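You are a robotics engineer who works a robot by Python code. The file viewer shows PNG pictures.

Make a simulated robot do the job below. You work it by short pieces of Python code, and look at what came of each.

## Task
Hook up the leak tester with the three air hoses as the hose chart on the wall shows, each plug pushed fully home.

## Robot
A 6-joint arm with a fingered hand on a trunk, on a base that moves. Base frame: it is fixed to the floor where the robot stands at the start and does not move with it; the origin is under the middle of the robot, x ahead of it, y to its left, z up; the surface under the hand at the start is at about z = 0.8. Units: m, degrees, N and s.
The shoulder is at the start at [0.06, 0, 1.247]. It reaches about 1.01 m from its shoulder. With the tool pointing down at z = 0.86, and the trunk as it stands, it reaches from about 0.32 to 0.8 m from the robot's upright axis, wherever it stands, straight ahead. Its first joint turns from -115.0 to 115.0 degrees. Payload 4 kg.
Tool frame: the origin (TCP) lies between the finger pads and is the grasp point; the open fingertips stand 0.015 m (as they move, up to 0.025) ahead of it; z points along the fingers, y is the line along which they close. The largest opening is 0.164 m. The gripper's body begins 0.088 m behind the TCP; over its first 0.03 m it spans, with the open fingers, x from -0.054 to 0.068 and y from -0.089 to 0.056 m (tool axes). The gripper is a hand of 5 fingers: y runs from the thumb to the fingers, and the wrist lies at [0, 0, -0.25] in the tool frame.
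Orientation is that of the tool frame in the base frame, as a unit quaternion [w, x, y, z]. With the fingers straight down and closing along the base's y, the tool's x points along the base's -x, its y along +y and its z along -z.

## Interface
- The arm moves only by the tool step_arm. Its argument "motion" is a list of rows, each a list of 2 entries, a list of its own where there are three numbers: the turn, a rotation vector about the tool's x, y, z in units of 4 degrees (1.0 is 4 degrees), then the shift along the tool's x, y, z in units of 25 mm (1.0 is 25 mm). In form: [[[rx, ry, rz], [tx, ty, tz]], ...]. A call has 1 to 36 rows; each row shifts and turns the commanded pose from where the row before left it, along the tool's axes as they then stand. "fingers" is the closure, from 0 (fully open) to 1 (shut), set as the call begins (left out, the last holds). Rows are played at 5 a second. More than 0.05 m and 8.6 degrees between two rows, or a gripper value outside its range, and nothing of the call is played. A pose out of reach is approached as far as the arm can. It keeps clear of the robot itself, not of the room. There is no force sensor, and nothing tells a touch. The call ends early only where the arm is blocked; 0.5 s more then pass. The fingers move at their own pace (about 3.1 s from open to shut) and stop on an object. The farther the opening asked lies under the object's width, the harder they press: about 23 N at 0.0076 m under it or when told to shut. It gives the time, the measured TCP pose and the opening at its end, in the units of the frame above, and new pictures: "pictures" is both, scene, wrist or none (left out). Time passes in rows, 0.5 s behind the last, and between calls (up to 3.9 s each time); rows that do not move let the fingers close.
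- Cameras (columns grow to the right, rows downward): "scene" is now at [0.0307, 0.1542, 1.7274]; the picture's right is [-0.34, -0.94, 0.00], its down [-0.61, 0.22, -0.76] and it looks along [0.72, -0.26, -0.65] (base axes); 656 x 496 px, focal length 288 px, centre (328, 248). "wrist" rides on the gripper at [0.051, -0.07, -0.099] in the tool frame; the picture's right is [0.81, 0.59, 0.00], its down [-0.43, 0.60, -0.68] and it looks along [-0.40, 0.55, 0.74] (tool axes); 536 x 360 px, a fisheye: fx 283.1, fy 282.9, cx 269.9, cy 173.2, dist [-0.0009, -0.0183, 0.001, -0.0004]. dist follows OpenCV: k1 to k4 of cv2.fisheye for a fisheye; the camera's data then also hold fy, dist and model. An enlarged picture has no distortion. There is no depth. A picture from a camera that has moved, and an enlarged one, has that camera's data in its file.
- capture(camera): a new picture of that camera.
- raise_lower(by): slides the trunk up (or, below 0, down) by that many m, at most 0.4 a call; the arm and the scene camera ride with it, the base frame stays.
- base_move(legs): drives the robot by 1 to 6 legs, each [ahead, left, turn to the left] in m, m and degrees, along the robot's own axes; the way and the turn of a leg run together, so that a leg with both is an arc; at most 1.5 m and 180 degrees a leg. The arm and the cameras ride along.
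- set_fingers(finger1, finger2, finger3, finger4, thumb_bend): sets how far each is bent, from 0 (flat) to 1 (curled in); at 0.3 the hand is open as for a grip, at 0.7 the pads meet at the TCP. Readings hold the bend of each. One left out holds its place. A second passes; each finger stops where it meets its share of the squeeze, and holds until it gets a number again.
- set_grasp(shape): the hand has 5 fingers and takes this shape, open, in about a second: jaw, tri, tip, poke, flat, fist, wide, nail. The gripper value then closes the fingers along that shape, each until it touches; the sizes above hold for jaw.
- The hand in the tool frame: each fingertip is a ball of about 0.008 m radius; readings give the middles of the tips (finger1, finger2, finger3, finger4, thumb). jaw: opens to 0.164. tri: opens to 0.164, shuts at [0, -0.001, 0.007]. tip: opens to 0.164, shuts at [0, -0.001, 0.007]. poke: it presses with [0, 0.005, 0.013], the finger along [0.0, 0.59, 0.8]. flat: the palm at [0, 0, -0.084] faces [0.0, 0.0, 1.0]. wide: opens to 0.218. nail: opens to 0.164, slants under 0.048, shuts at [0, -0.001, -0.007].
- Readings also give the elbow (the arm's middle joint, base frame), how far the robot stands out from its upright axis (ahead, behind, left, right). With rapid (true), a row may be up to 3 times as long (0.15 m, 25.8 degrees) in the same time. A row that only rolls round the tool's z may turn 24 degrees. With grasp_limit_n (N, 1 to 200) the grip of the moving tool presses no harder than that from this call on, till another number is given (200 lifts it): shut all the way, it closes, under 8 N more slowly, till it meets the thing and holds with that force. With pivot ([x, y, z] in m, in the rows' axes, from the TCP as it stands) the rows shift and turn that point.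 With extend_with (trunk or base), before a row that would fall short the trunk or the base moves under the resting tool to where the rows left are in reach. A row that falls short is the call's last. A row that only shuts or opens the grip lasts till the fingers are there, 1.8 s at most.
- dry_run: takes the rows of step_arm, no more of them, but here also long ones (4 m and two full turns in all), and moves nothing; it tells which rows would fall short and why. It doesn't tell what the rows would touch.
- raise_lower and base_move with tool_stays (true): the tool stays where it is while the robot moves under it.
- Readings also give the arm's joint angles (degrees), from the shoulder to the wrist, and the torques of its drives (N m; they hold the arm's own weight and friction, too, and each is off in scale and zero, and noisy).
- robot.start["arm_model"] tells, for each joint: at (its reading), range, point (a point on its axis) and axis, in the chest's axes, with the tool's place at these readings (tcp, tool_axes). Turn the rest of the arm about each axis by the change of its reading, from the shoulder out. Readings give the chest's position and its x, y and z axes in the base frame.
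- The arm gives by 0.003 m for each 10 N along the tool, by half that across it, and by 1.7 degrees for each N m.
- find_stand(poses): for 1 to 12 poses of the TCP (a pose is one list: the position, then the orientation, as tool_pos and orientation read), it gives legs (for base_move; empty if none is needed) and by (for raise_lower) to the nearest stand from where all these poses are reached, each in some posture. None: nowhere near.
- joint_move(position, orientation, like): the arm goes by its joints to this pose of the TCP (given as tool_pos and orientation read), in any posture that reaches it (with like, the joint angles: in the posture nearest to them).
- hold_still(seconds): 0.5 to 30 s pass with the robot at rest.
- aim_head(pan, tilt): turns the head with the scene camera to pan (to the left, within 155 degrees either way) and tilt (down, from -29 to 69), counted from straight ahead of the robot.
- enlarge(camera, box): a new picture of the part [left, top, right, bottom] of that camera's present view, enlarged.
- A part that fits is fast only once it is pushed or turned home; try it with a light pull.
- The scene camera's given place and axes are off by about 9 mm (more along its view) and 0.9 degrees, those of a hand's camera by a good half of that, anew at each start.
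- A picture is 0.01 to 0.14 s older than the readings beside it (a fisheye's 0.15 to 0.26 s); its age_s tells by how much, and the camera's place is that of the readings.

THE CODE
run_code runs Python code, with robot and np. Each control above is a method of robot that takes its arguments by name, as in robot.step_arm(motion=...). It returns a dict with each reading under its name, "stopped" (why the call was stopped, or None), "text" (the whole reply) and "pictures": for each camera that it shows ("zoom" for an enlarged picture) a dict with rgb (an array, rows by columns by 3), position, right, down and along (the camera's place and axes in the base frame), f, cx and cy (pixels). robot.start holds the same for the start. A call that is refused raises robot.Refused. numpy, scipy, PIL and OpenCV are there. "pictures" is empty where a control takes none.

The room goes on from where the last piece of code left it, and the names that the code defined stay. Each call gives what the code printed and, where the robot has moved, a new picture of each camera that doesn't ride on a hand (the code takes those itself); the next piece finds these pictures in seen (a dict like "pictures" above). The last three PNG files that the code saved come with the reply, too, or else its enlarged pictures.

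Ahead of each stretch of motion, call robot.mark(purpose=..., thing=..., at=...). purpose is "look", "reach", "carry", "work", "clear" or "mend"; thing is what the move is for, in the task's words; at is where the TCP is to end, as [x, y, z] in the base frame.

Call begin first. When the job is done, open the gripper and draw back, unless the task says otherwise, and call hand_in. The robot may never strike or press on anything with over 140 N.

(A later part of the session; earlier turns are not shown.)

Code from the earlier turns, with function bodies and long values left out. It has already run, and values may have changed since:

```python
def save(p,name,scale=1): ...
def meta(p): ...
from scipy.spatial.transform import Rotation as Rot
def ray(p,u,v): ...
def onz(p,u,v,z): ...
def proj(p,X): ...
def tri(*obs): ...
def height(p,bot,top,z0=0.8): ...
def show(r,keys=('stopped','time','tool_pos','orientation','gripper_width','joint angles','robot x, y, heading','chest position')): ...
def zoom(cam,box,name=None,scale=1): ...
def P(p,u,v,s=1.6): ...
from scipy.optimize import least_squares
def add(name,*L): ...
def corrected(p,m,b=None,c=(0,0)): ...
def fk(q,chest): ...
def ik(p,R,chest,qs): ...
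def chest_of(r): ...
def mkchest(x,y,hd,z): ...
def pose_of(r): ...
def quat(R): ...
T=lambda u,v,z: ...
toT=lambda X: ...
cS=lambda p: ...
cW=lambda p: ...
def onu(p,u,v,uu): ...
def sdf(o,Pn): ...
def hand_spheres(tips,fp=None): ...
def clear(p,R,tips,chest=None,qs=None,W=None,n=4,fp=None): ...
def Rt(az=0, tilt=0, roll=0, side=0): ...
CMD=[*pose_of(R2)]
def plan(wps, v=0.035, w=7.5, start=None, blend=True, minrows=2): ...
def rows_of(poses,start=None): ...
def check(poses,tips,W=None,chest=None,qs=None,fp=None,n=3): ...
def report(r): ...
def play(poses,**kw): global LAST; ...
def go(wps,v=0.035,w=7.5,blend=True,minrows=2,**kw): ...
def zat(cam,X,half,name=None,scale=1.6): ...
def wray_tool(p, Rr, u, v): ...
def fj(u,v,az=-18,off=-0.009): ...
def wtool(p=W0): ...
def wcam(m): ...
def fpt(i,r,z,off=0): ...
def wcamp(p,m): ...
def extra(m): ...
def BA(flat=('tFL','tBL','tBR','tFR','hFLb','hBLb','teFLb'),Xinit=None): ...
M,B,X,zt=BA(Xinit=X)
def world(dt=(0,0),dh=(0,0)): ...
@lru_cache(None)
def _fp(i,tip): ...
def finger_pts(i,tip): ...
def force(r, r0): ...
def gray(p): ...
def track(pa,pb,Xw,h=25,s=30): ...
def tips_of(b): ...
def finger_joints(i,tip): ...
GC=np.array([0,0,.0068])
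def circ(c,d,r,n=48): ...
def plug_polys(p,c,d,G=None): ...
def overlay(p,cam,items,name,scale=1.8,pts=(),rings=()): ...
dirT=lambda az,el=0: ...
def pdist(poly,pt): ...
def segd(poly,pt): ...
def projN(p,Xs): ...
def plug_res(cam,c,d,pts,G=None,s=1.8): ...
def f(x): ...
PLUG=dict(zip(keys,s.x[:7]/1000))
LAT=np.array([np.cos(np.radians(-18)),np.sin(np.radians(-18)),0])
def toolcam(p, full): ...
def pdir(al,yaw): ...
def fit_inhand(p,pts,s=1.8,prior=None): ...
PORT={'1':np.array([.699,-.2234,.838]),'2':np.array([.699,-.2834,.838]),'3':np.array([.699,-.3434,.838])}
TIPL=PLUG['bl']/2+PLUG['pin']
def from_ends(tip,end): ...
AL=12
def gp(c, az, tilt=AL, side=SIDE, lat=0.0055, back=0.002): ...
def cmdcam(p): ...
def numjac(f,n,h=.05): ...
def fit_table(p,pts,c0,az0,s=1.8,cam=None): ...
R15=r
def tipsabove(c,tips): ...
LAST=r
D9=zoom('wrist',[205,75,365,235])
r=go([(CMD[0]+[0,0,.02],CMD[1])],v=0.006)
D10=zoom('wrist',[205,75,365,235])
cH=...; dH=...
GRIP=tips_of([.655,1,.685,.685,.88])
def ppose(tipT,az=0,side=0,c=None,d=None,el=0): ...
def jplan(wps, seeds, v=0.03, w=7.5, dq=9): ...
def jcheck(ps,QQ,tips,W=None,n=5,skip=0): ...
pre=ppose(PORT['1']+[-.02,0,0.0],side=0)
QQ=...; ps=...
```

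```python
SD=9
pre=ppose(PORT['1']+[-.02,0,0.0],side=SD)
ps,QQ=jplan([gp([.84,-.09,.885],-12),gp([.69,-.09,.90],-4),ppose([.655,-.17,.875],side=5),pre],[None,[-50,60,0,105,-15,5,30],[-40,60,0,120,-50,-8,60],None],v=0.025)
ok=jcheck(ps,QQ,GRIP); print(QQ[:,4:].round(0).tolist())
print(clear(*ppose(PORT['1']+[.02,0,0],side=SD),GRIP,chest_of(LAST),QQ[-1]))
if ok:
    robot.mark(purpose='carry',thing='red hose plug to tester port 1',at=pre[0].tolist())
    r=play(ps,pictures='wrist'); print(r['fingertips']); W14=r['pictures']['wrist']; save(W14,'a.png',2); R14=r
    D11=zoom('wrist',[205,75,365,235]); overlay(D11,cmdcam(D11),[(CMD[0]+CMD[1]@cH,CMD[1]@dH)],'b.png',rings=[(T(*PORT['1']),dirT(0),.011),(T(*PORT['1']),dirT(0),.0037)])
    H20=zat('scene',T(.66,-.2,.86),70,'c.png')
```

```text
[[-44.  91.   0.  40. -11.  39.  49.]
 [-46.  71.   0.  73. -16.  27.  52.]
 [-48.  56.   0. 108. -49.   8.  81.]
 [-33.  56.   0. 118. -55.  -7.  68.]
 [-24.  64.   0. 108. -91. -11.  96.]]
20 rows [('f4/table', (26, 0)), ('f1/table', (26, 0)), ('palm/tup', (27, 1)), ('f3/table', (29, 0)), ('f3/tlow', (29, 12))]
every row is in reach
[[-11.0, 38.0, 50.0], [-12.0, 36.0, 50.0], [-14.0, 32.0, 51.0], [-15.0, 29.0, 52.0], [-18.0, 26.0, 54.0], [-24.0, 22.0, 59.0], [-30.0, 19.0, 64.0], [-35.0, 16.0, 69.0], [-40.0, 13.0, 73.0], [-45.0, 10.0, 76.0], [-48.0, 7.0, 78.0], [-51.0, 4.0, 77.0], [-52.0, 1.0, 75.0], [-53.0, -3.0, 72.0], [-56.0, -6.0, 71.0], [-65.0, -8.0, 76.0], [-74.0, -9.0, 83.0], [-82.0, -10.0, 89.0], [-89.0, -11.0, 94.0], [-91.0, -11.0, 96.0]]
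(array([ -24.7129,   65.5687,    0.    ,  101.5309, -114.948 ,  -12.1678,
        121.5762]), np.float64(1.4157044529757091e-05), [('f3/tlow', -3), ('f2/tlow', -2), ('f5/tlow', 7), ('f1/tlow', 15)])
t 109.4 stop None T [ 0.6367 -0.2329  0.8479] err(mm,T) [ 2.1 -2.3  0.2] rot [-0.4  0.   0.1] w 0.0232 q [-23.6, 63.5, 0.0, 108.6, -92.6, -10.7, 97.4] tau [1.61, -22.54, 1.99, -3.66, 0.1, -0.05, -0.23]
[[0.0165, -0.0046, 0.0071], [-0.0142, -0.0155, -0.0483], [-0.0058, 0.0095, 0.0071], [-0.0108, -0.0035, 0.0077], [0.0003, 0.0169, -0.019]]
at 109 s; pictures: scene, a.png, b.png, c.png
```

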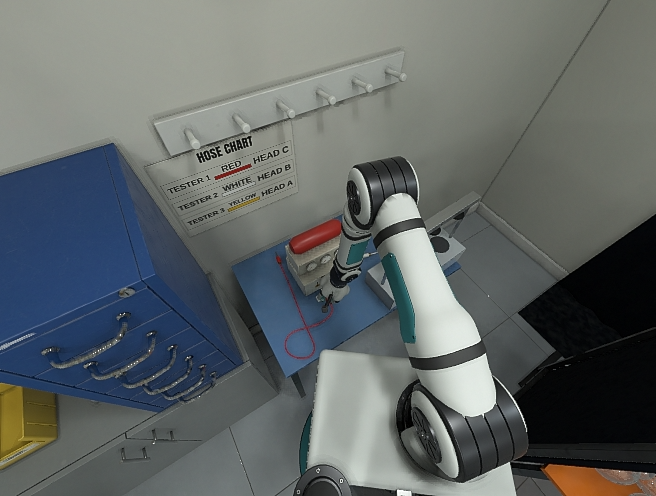

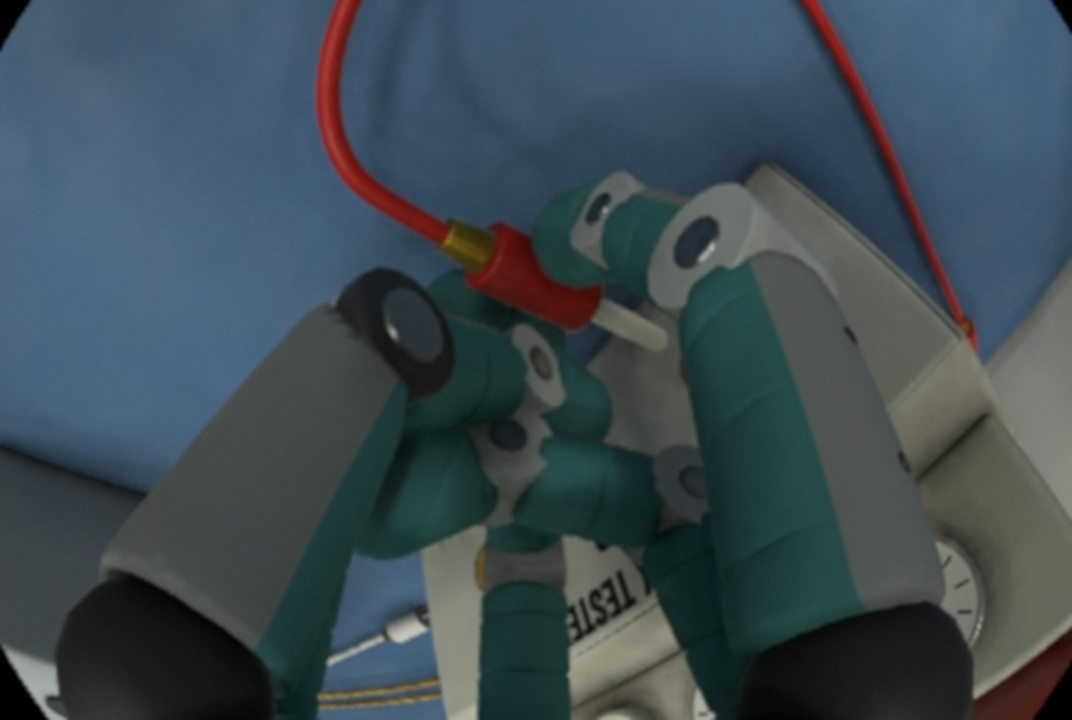

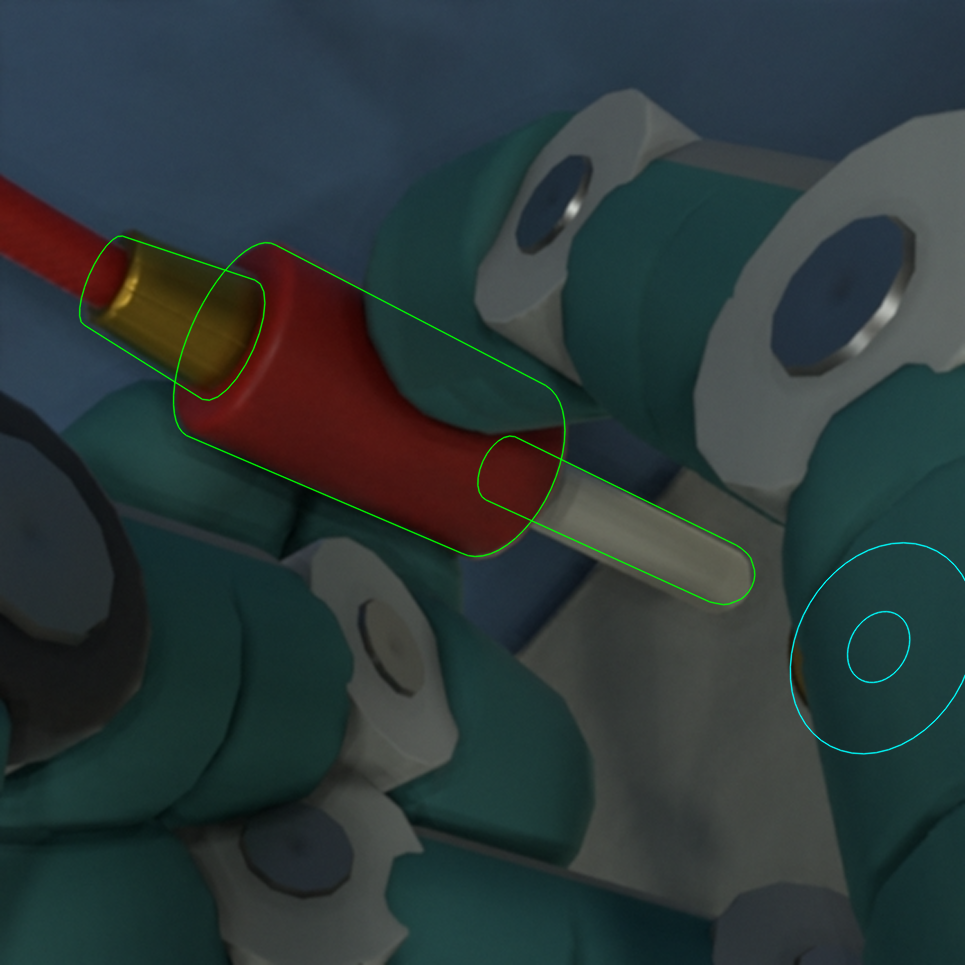

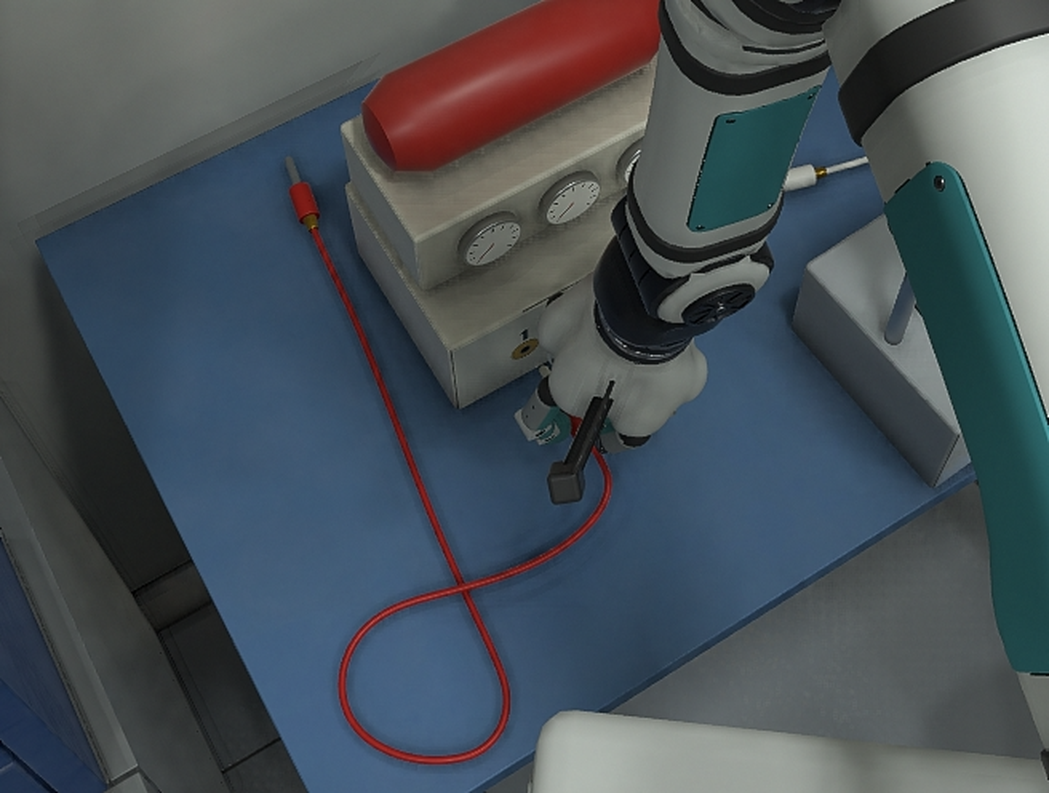

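```python
r=go([ppose(PORT['1']+[-.006,0,0.0],side=SD)],v=0.006)
def look(port,az=0,names=('a.png','b.png'),box=[265,135,365,235],half=14):
    global DW,DS
    rings=[(T(*port),dirT(az),.011),(T(*port),dirT(az),.0037)]; item=[(CMD[0]+CMD[1]@cH,CMD[1]@dH)]
    DW=zoom('wrist',box); overlay(DW,cmdcam(DW),item,names[0],rings=rings)
    DS=zat('scene',T(*port)-dirT(az)*.015,half); overlay(DS,cS(DS),item,names[1],scale=1.6,rings=rings)
look(PORT['1']); save(DW,'c.png',1.8)
```

```text
t 110.5 stop None T [ 0.6494 -0.2316  0.8488] err(mm,T) [ 0.9 -1.1  1.1] rot [-0.4  0.1  0.4] w 0.0232 q [-24.1, 64.1, 0.0, 106.1, -101.9, -10.9, 107.3] tau [1.19, -23.41, 1.98, -3.6, 0.14, -0.1, -0.22]
at 111 s; pictures: scene, a.png, b.png, c.png
```

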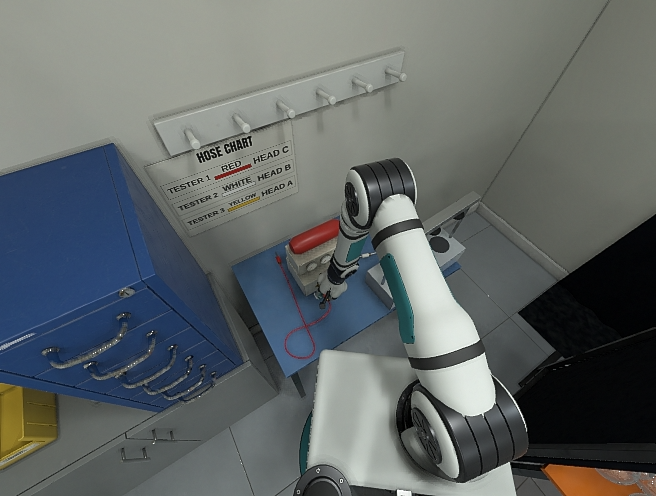

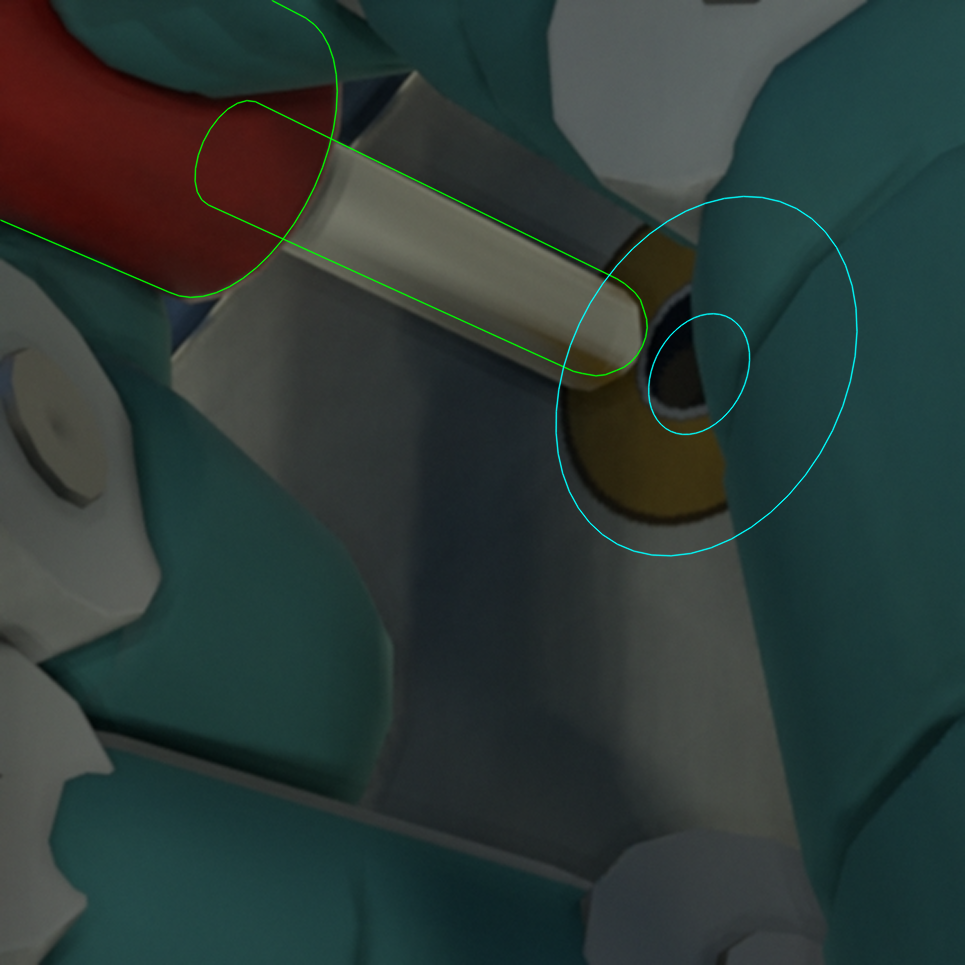

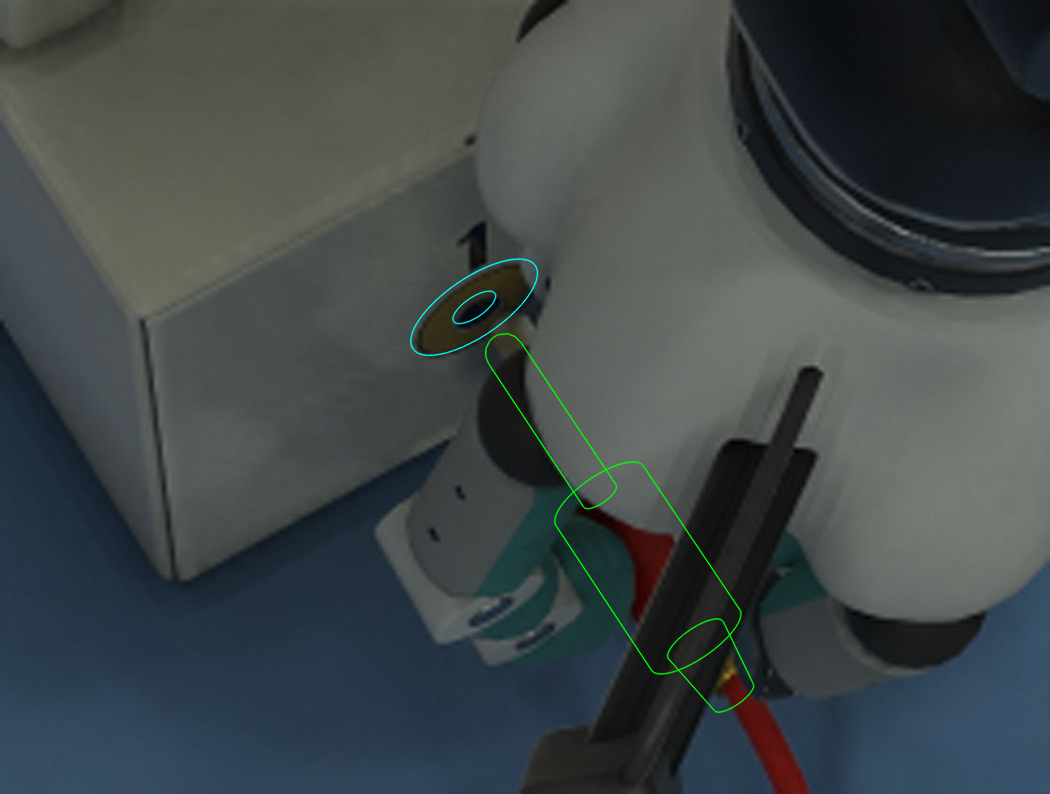

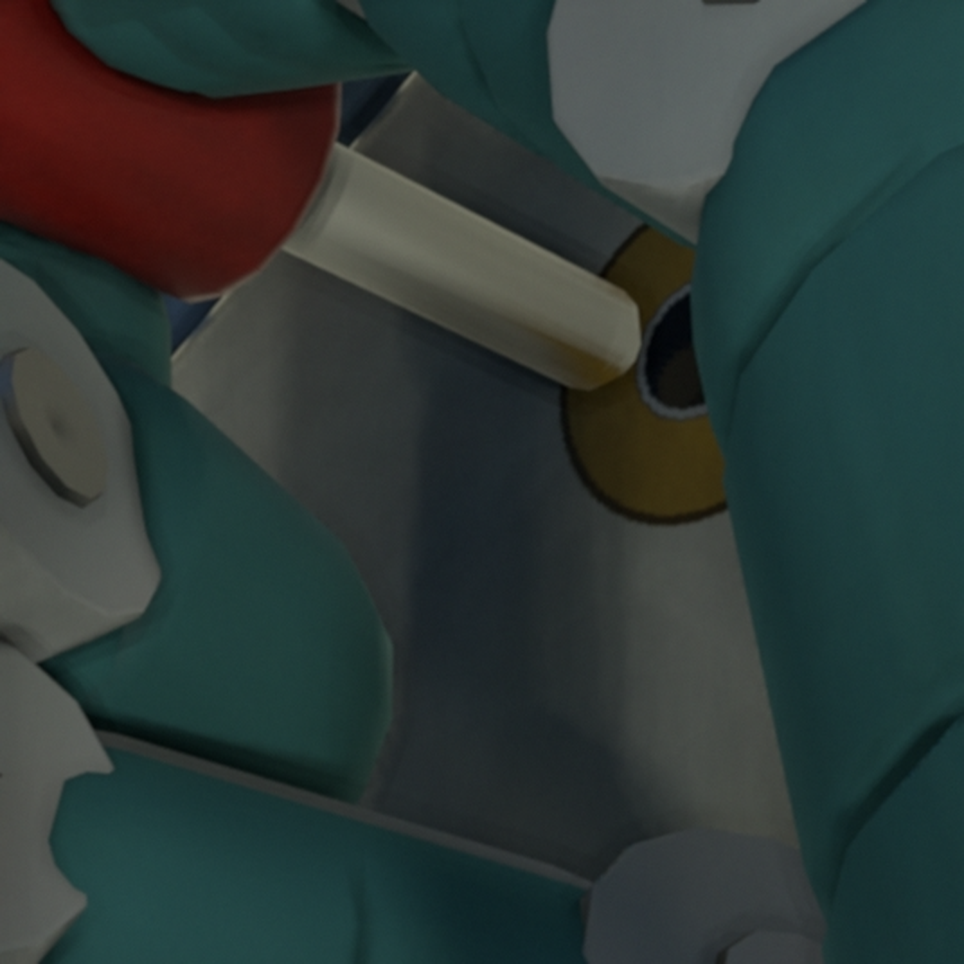

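```python
RING=.0100
def fit_port(p,ringpts,holepts,port0,az=0,s=1.8,sig=(.002,.003,.003)):
    cam=cmdcam(p)
    def f(x):
        Xp=T(*(port0+x/1000)); r=[]
        for pts,rad in((ringpts,RING),(holepts,.0040)):
            poly=projN(cam,circ(Xp,dirT(az),rad,72)); r+=[segd(poly,(np.array(pt)+.5)/s-.5) for pt in pts]
        return np.r_[r,x/1000/np.array(sig)]
    sol=least_squares(f,np.zeros(3),jac=numjac(f,3),loss='soft_l1'); print('port offset mm',sol.x.round(1),'res',sol.fun.round(1)[:-3])
    return port0+sol.x/1000
def pinerr(port,az=0):
    c=CMD[0]+CMD[1]@cH; d=CMD[1]@dH; tip=toT(c+d*TIPL); e=Rot.from_euler('z',-az,degrees=True).apply(tip-port)*1000
    dT=Rot.from_euler('z',-az,degrees=True).apply(toT(d)); print('tip - port (along,left,up) mm',e.round(1),'plug yaw,pitch',np.degrees(dT[1:]).round(1)); return e
pp=fit_port(DW,[(643,226),(601,270),(562,400),(575,470),(620,515),(670,524),(725,510)],[(688,286),(650,322),(639,370),(655,408),(685,418),(706,414)],PORT['1'])
DI=zoom('wrist',[205,75,365,235]); save(DI,'a.png',1.8); save(DS,'b.png',1.6)
pinerr(pp)
cam=cmdcam(DW); a=proj(cam,T(*pp)); print([ (proj(cam,T(*(pp+e*.001)))-a)*1.8 for e in np.eye(3)])
cs=cS(DS); a=proj(cs,T(*pp)); print([ (proj(cs,T(*(pp+e*.001)))-a)*1.6 for e in np.eye(3)])
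```

```text
port offset mm [-5.7  2.9  4. ] res [ 1.2 -0.3  1.3 -0.4 -0.4 -0.2 -0.9 -1.5 -1.8 -0.4  0.7  0.7 -0.5]
tip - port (along,left,up) mm [-0.3 -2.9 -4. ] plug yaw,pitch [0. 0.]
[array([11.7918,  5.6532]), array([ 12.2091, -12.7068]), array([ 7.5761, 11.5435])]
[array([-3.4401, -5.179 ]), array([-5.7971,  3.1736]), array([-0.1101, -3.05  ])]
at 111 s; pictures: a.png, b.png
```

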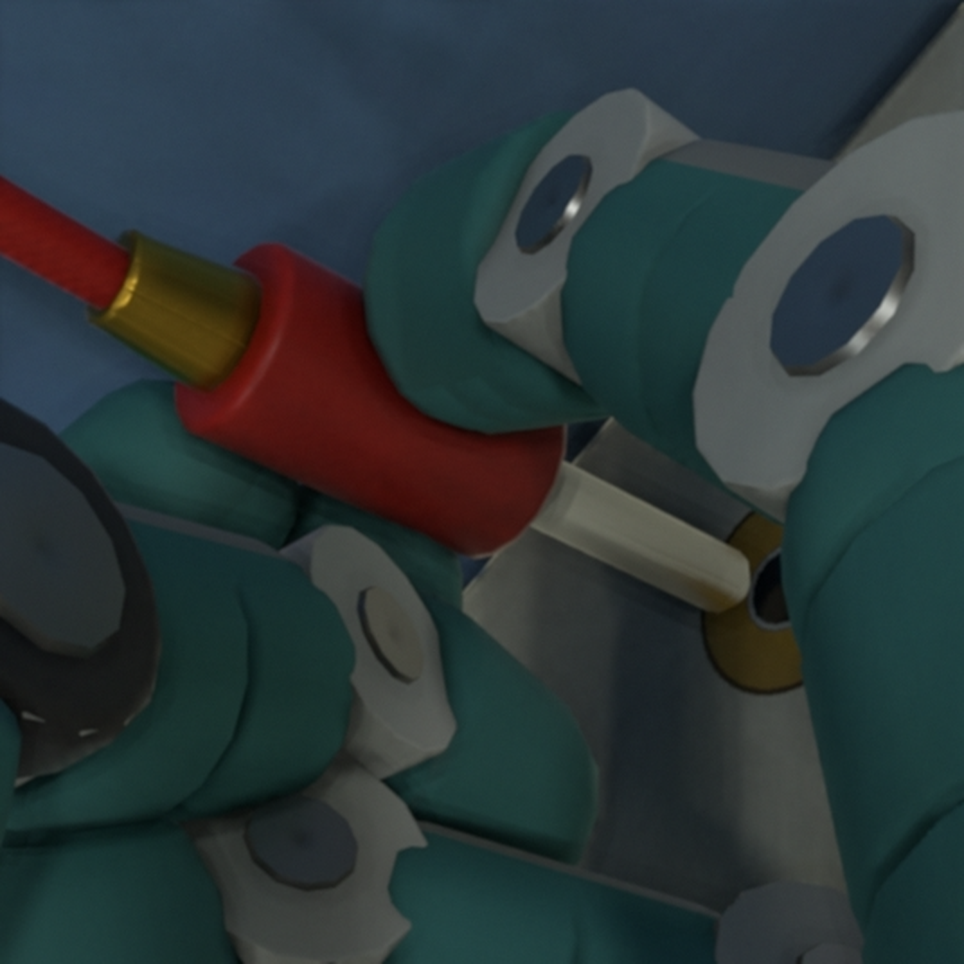

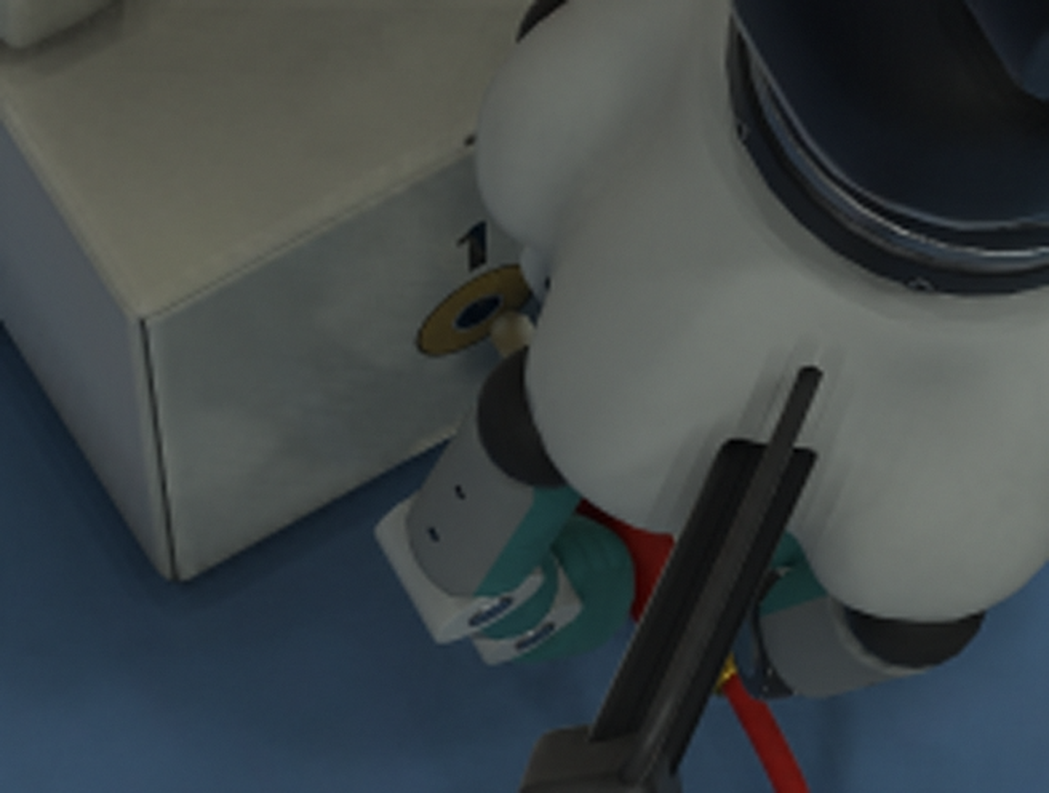

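```python
def two_view(dw,ds,port):
    cam=cmdcam(DW); cs=cS(DS); Xp=T(*port)
    Jw=np.array([(proj(cam,Xp+T(*e)*.001)-proj(cam,Xp))*1.8 for e in np.eye(3)]).T
    Js=np.array([(proj(cs,Xp+T(*e)*.001)-proj(cs,Xp))*1.6 for e in np.eye(3)]).T
    A=np.r_[Jw/2.5,Js/1.5]; b=np.r_[np.array(dw)/2.5,np.array(ds)/1.5]; x=np.linalg.lstsq(A,b,rcond=None)[0]
    print('hole - tip ball centre mm',x.round(1),'res',(A@x-b).round(1)); return x/1000
dx=two_view((102,11),(-34,-20),PORT['1'])
cH,dH,cam=fit_inhand(DI,dict(bar=[(275,244),(320,265),(360,289),(565,432),(530,520),(478,555),(400,525),(290,480),(192,435),(176,403),(233,265)],pin=[(575,465),(660,508),(735,547),(750,578),(718,612),(640,578),(545,532)],fer=[(132,231),(89,318),(232,267),(192,385)]))
ball=toT(CMD[0]+CMD[1]@(cH+dH*(TIPL-PLUG['pr']))); print('port by two views',ball+dx)
for RING in(.0096,.0098,.0100):
    print(RING,fit_port(DW,[(643,226),(601,270),(562,400),(575,470),(620,515),(670,524),(725,510)],[],PORT['1'],sig=(.02,.02,.02)))
pinerr(ball+dx)
r=go([(CMD[0]+T(0,dx[1],dx[2]),CMD[1])],v=0.005)
DW=zoom('wrist',[265,135,365,235]); save(DW,'a.png',1.8); DS=zat('scene',T(*PORT['1'])-dirT(0)*.015,14,'b.png')
```

```text
hole - tip ball centre mm [4.5 3.1 2.1] res [ 0.1 -0.1  0.3 -0.1]
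fwd,left,out(mm),alpha,yaw [-0.5  5.2  4.7  8.9 -1.1] sd [0.2 0.3 0.5 0.6 0.4] maxres 2.7
port by two views [ 0.6952 -0.2211  0.8399]
port offset mm [-9.6  4.5  7.7] res [ 0.4 -1.   0.9 -0.4 -0.1  0.4 -0.2]
0.0096 [ 0.6894 -0.2189  0.8457]
port offset mm [-7.6  3.6  5.8] res [ 0.4 -1.   0.9 -0.4 -0.1  0.4 -0.2]
0.0098 [ 0.6914 -0.2198  0.8438]
port offset mm [-5.5  2.8  3.9] res [ 0.4 -1.   0.9 -0.4 -0.1  0.4 -0.2]
0.01 [ 0.6935 -0.2206  0.8419]
tip - port (along,left,up) mm [-1.7 -3.1 -2.1] plug yaw,pitch [-0.8  0.7]
t 111.4 stop None T [ 0.6491 -0.2285  0.8512] err(mm,T) [ 0.5 -1.1  1.4] rot [-0.4  0.1  0.2] w 0.0232 q [-24.5, 63.7, 0.0, 106.6, -101.1, -10.8, 106.9] tau [1.23, -23.12, 2.0, -3.72, 0.17, -0.09, -0.26]
at 111 s; pictures: scene, a.png, b.png
```

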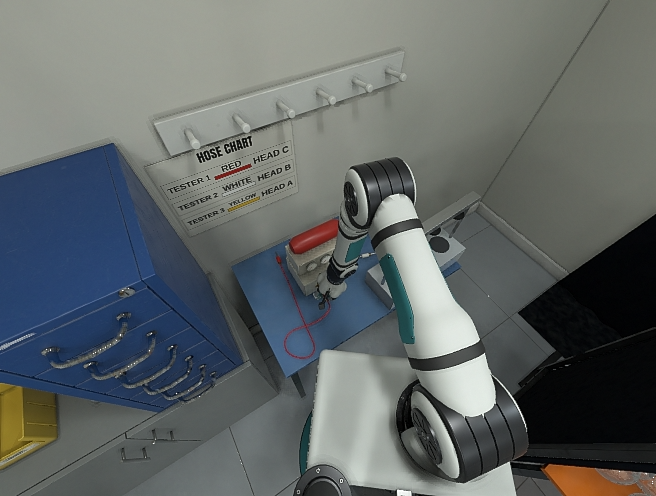

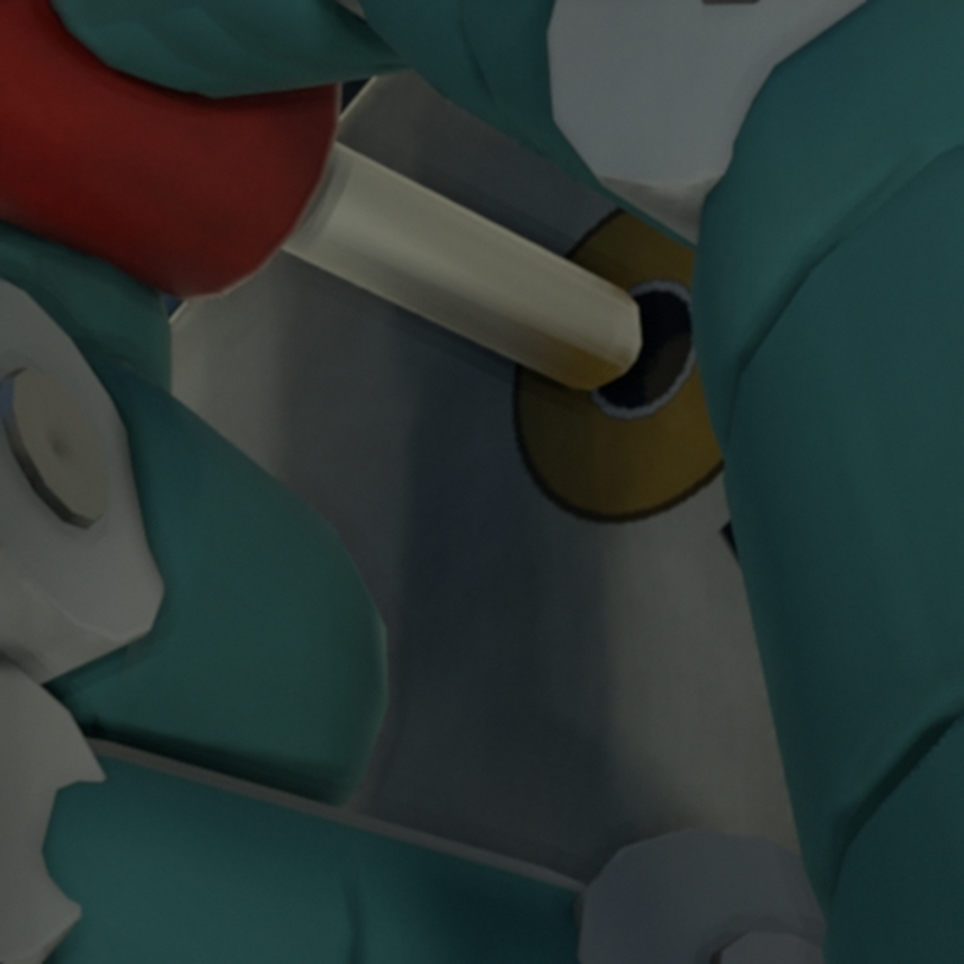

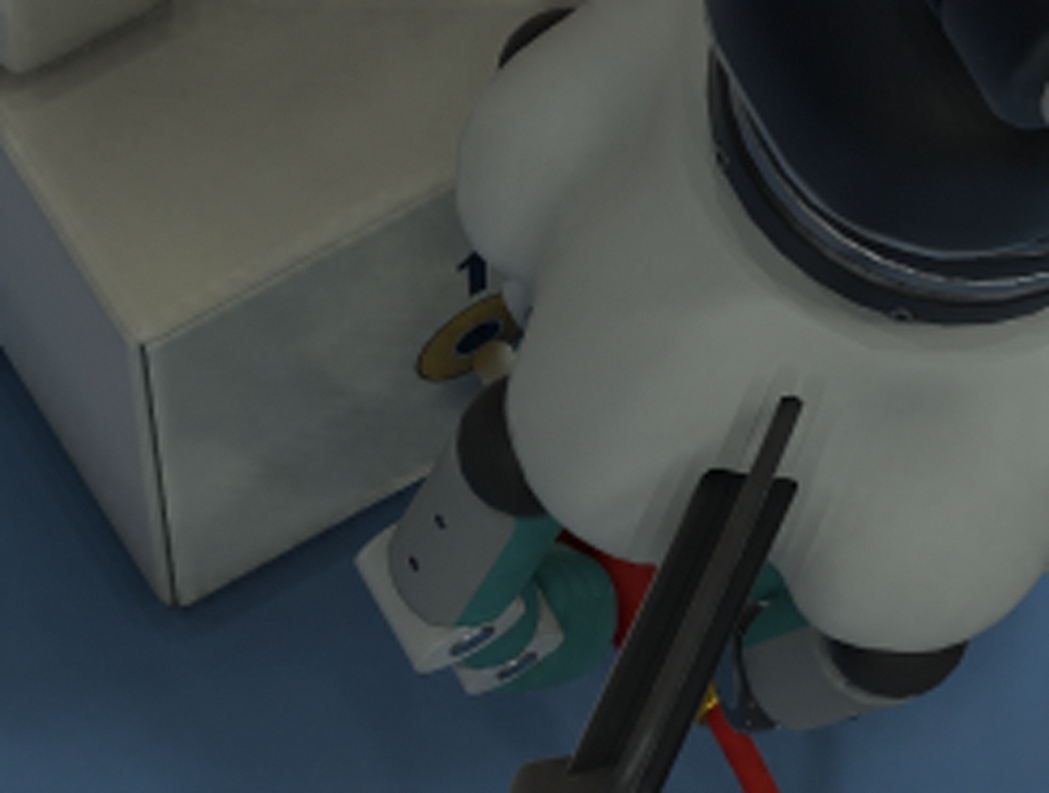

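```python
RING=.01017
dx=two_view((53,10),(-17,-24),PORT['1']); R16=LAST
robot.mark(purpose='work',thing='red hose plug into tester port 1',at=(CMD[0]+T(.03,0,0)).tolist())
r=go([(CMD[0]+T(0.0005,dx[1],dx[2]),CMD[1]),(CMD[0]+T(.011,dx[1],dx[2]),CMD[1])],v=0.003,blend=False); print(force(r,R16),r['fingertips'])
DI=zoom('wrist',[205,75,365,235]); overlay(DI,wcamp(DI,M['wrist']),[(cH,dH)],'a.png')
```

```text
hole - tip ball centre mm [ 5.5  0.  -1.6] res [-0.6  0.5 -1.2  0.3]
t 112.9 stop None T [ 0.6605 -0.2285  0.8486] err(mm,T) [ 0.9 -1.1  0.4] rot [-0.4  0.3  0.2] w 0.0224 q [-24.8, 64.5, 0.0, 104.5, -107.6, -11.1, 113.9] tau [1.0, -22.96, 2.04, -4.1, 0.16, -0.11, -0.26]
[ 0.9  0.3 -1.2] [[0.0165, -0.0046, 0.0071], [-0.0138, -0.0158, -0.0499], [-0.0058, 0.0095, 0.0071], [-0.0108, -0.0035, 0.0077], [-0.0003, 0.0168, -0.0179]]
at 113 s; pictures: scene, a.png
```

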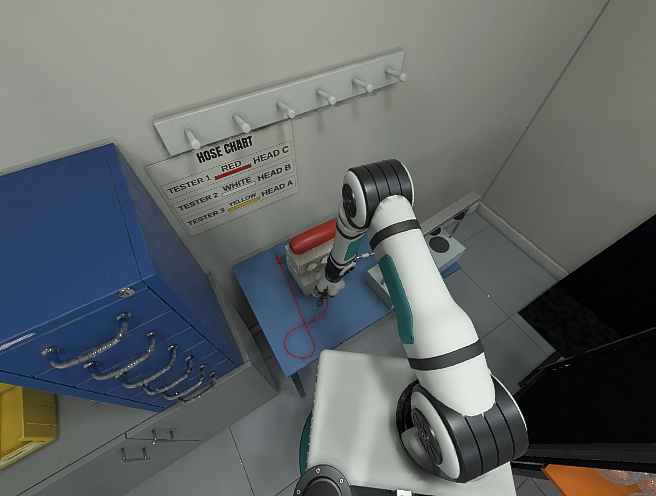

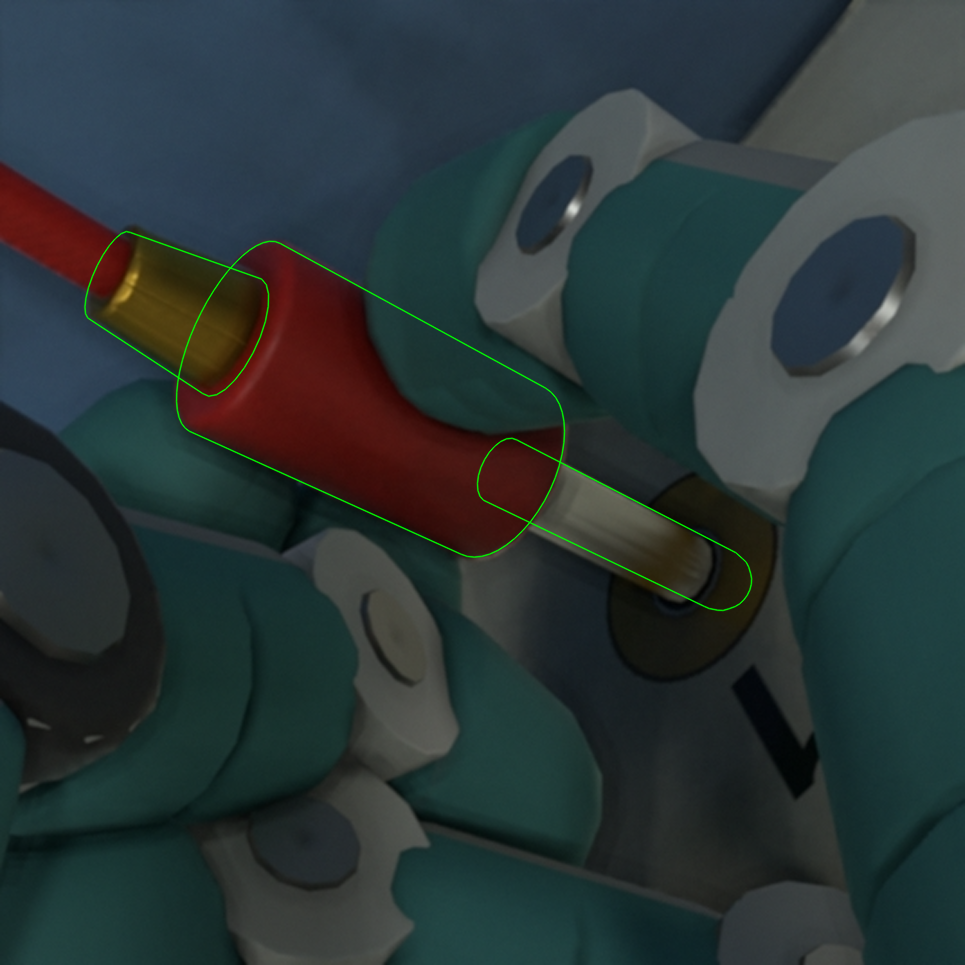

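```python
r=go([(CMD[0]+T(.011,0,0),CMD[1])],v=0.003); print(force(r,R16),r['fingertips'])
DI=zoom('wrist',[205,75,365,235]); overlay(DI,wcamp(DI,M['wrist']),[(cH,dH)],'a.png')
```

```text
t 114.6 stop None T [ 0.6662 -0.2296  0.8501] err(mm,T) [-4.4 -2.1  1.9] rot [-0.4  0.1  0.2] w 0.0224 q [-25.0, 65.0, 0.0, 102.9, -113.1, -11.4, 119.6] tau [-0.78, -27.41, 2.09, -10.47, 0.61, -0.45, -0.21]
[11.6  3.6 -1.6] [[0.0181, -0.0035, 0.0073], [-0.0131, -0.0174, -0.0483], [-0.0052, 0.007, 0.0077], [-0.0108, -0.0045, 0.0069], [-0.0005, 0.0159, -0.0187]]
at 115 s; pictures: scene, a.png
```

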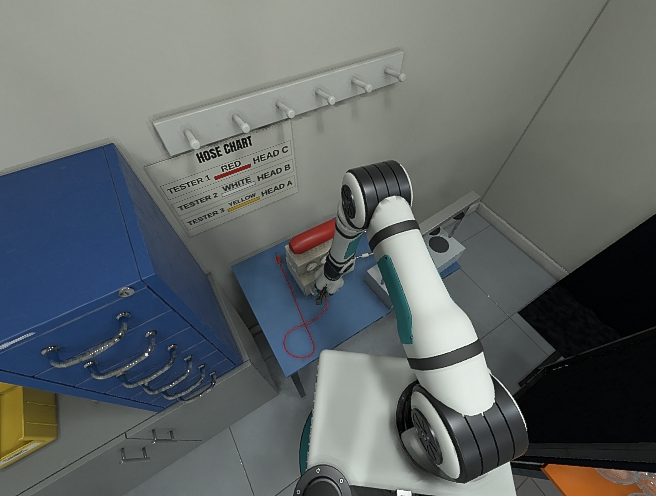

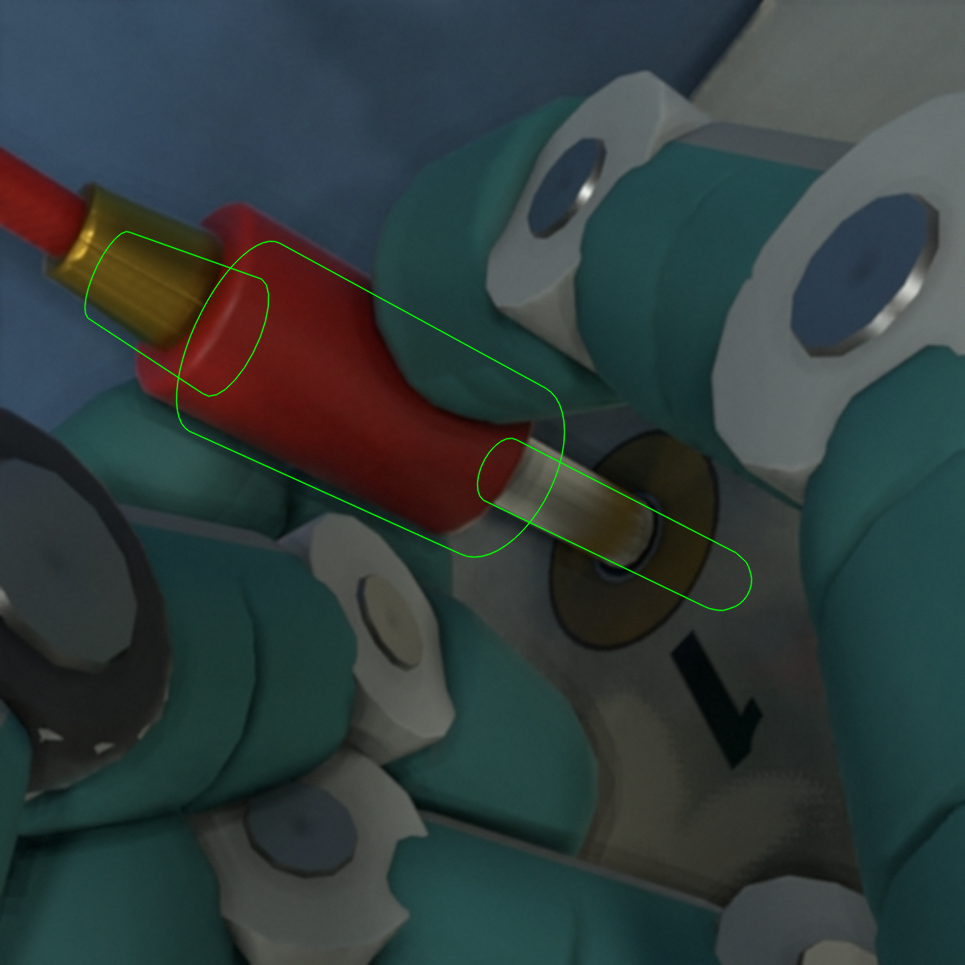

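```python
tipc=toT(CMD[0]+CMD[1]@(cH+dH*TIPL)); P1=np.array([.6952,tipc[1],tipc[2]]); print(P1)
def g2(port,depth,az=0,tilt=42,side=9,lat=.002,back=.004):
    R=Rt(az=az,tilt=tilt,side=side,roll=108); c=T(*port)+dirT(az)*(depth-TIPL-back)
    return (c-R@(GC+LAT*lat),R)
OP2=tips_of([.60,1,.63,.63,.88])
G2=g2(P1,.0115)
a=(CMD[0]+T(-.005,0,0),CMD[1])
ps=plan([(a[0]+T(-.004,0,0),a[1]),G2],start=a,v=0.01,w=5); check(ps,OP2,n=4); check([g2(P1,.030)],tips_of([.67,1,.67,.67,.88]),qs=[-24,70,0,110,-25,-35,30])
r=go([a],v=0.005)
r=robot.set_fingers(finger1=.60,finger3=.63,finger4=.63); print(r['fingertips'])
DI=zoom('wrist',[205,75,365,235]); save(DI,'a.png',1.8)
```

```text
[ 0.6952 -0.2211  0.8383]
9 rows, ikerr 0.0 qend [-22.  73.   0. 116. -22. -51.  26.] qmin [ -25.   65.    0.  103. -110.  -51.   26.] qmax [-22.  73.   0. 116. -22. -12. 117.] [('f3/tlow', (2, 0)), ('f2/tlow', (9, 0)), ('f5/tlow', (18, 0)), ('f4/table', (19, 7))]
1 rows, ikerr 0.0 qend [-23.  73.   0. 114. -22. -49.  28.] qmin [-23.  73.   0. 114. -22. -49.  28.] qmax [-23.  73.   0. 114. -22. -49.  28.] [('f3/tlow', (7, 0)), ('f1/tlow', (13, 0)), ('f4/tlow', (20, 0))]
t 115.5 stop None T [ 0.6654 -0.2305  0.8491] err(mm,T) [-0.1 -3.1  0.9] rot [-0.4  0.   0.2] w 0.0248 q [-24.9, 64.6, 0.0, 103.5, -111.0, -11.3, 117.6] tau [1.11, -22.8, 2.03, -3.67, 0.18, -0.16, -0.29]
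[[0.0251, -0.0091, 0.0077], [-0.0139, -0.0171, -0.0486], [-0.0149, 0.0198, 0.0099], [-0.0201, -0.0056, 0.0077], [-0.0004, 0.0173, -0.0176]]
at 117 s; pictures: scene, a.png
```

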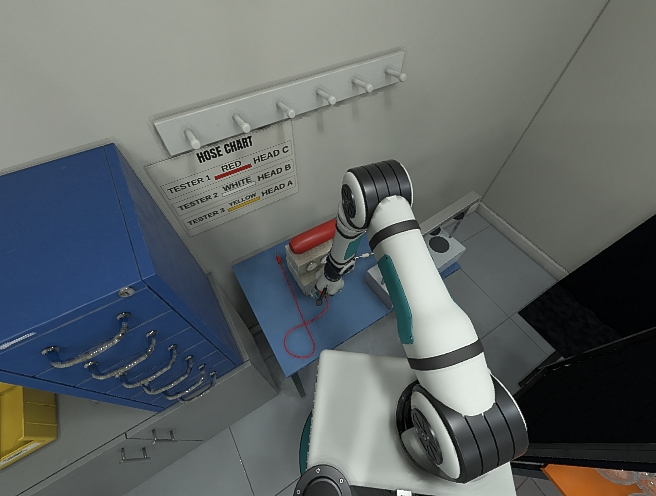

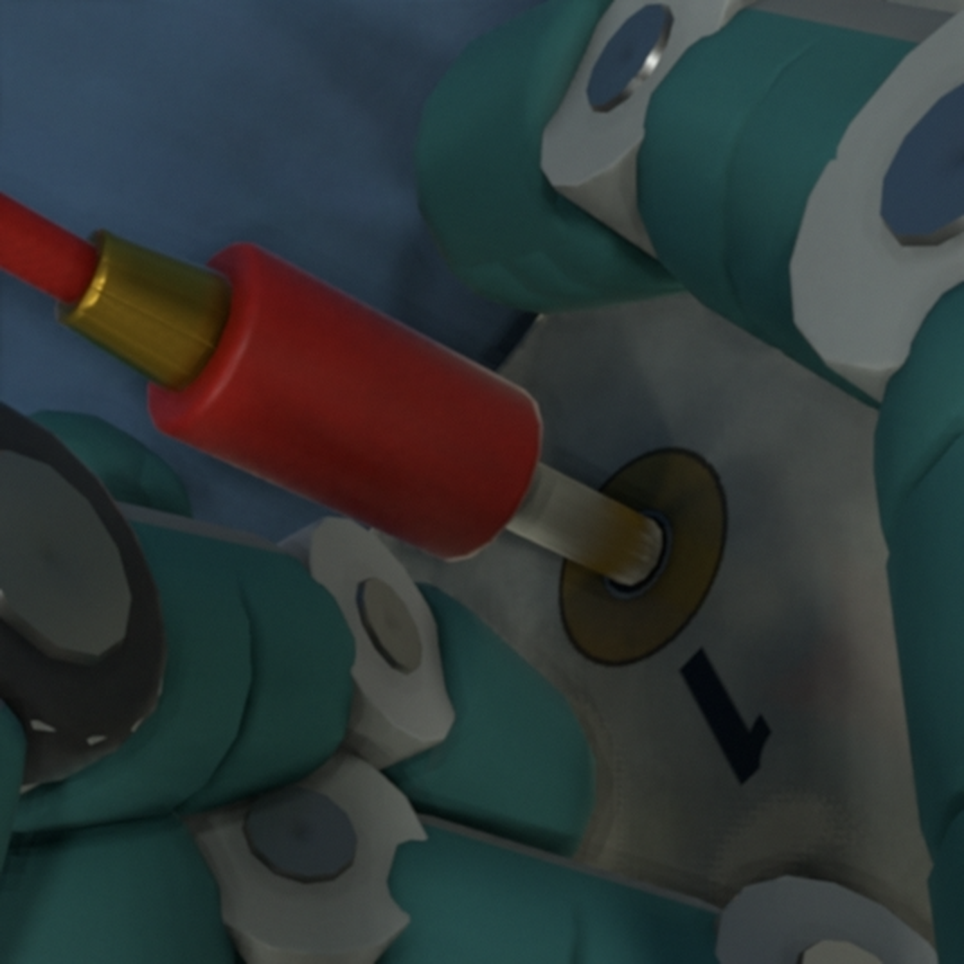

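```python
r=play(ps); R17=r
DI=zoom('wrist',[205,75,365,235]); overlay(DI,cmdcam(DI),[(T(*P1)+dirT(0)*(.0115-TIPL),dirT(0))],'a.png',rings=[(T(*P1),dirT(0),RING)])
DS=zat('scene',T(*PORT['1'])-dirT(0)*.03,20,'b.png')
```

```text
t 119.3 stop None T [ 0.6553 -0.2263  0.8449] err(mm,T) [ 0.8 -2.4  1.9] rot [-0.3  0.1 -0. ] w 0.0299 q [-21.7, 72.6, 0.0, 116.6, -21.9, -51.2, 25.8] tau [0.78, -21.36, 2.08, -0.58, 0.03, -0.64, -0.18]
at 119 s; pictures: scene, a.png, b.png
```

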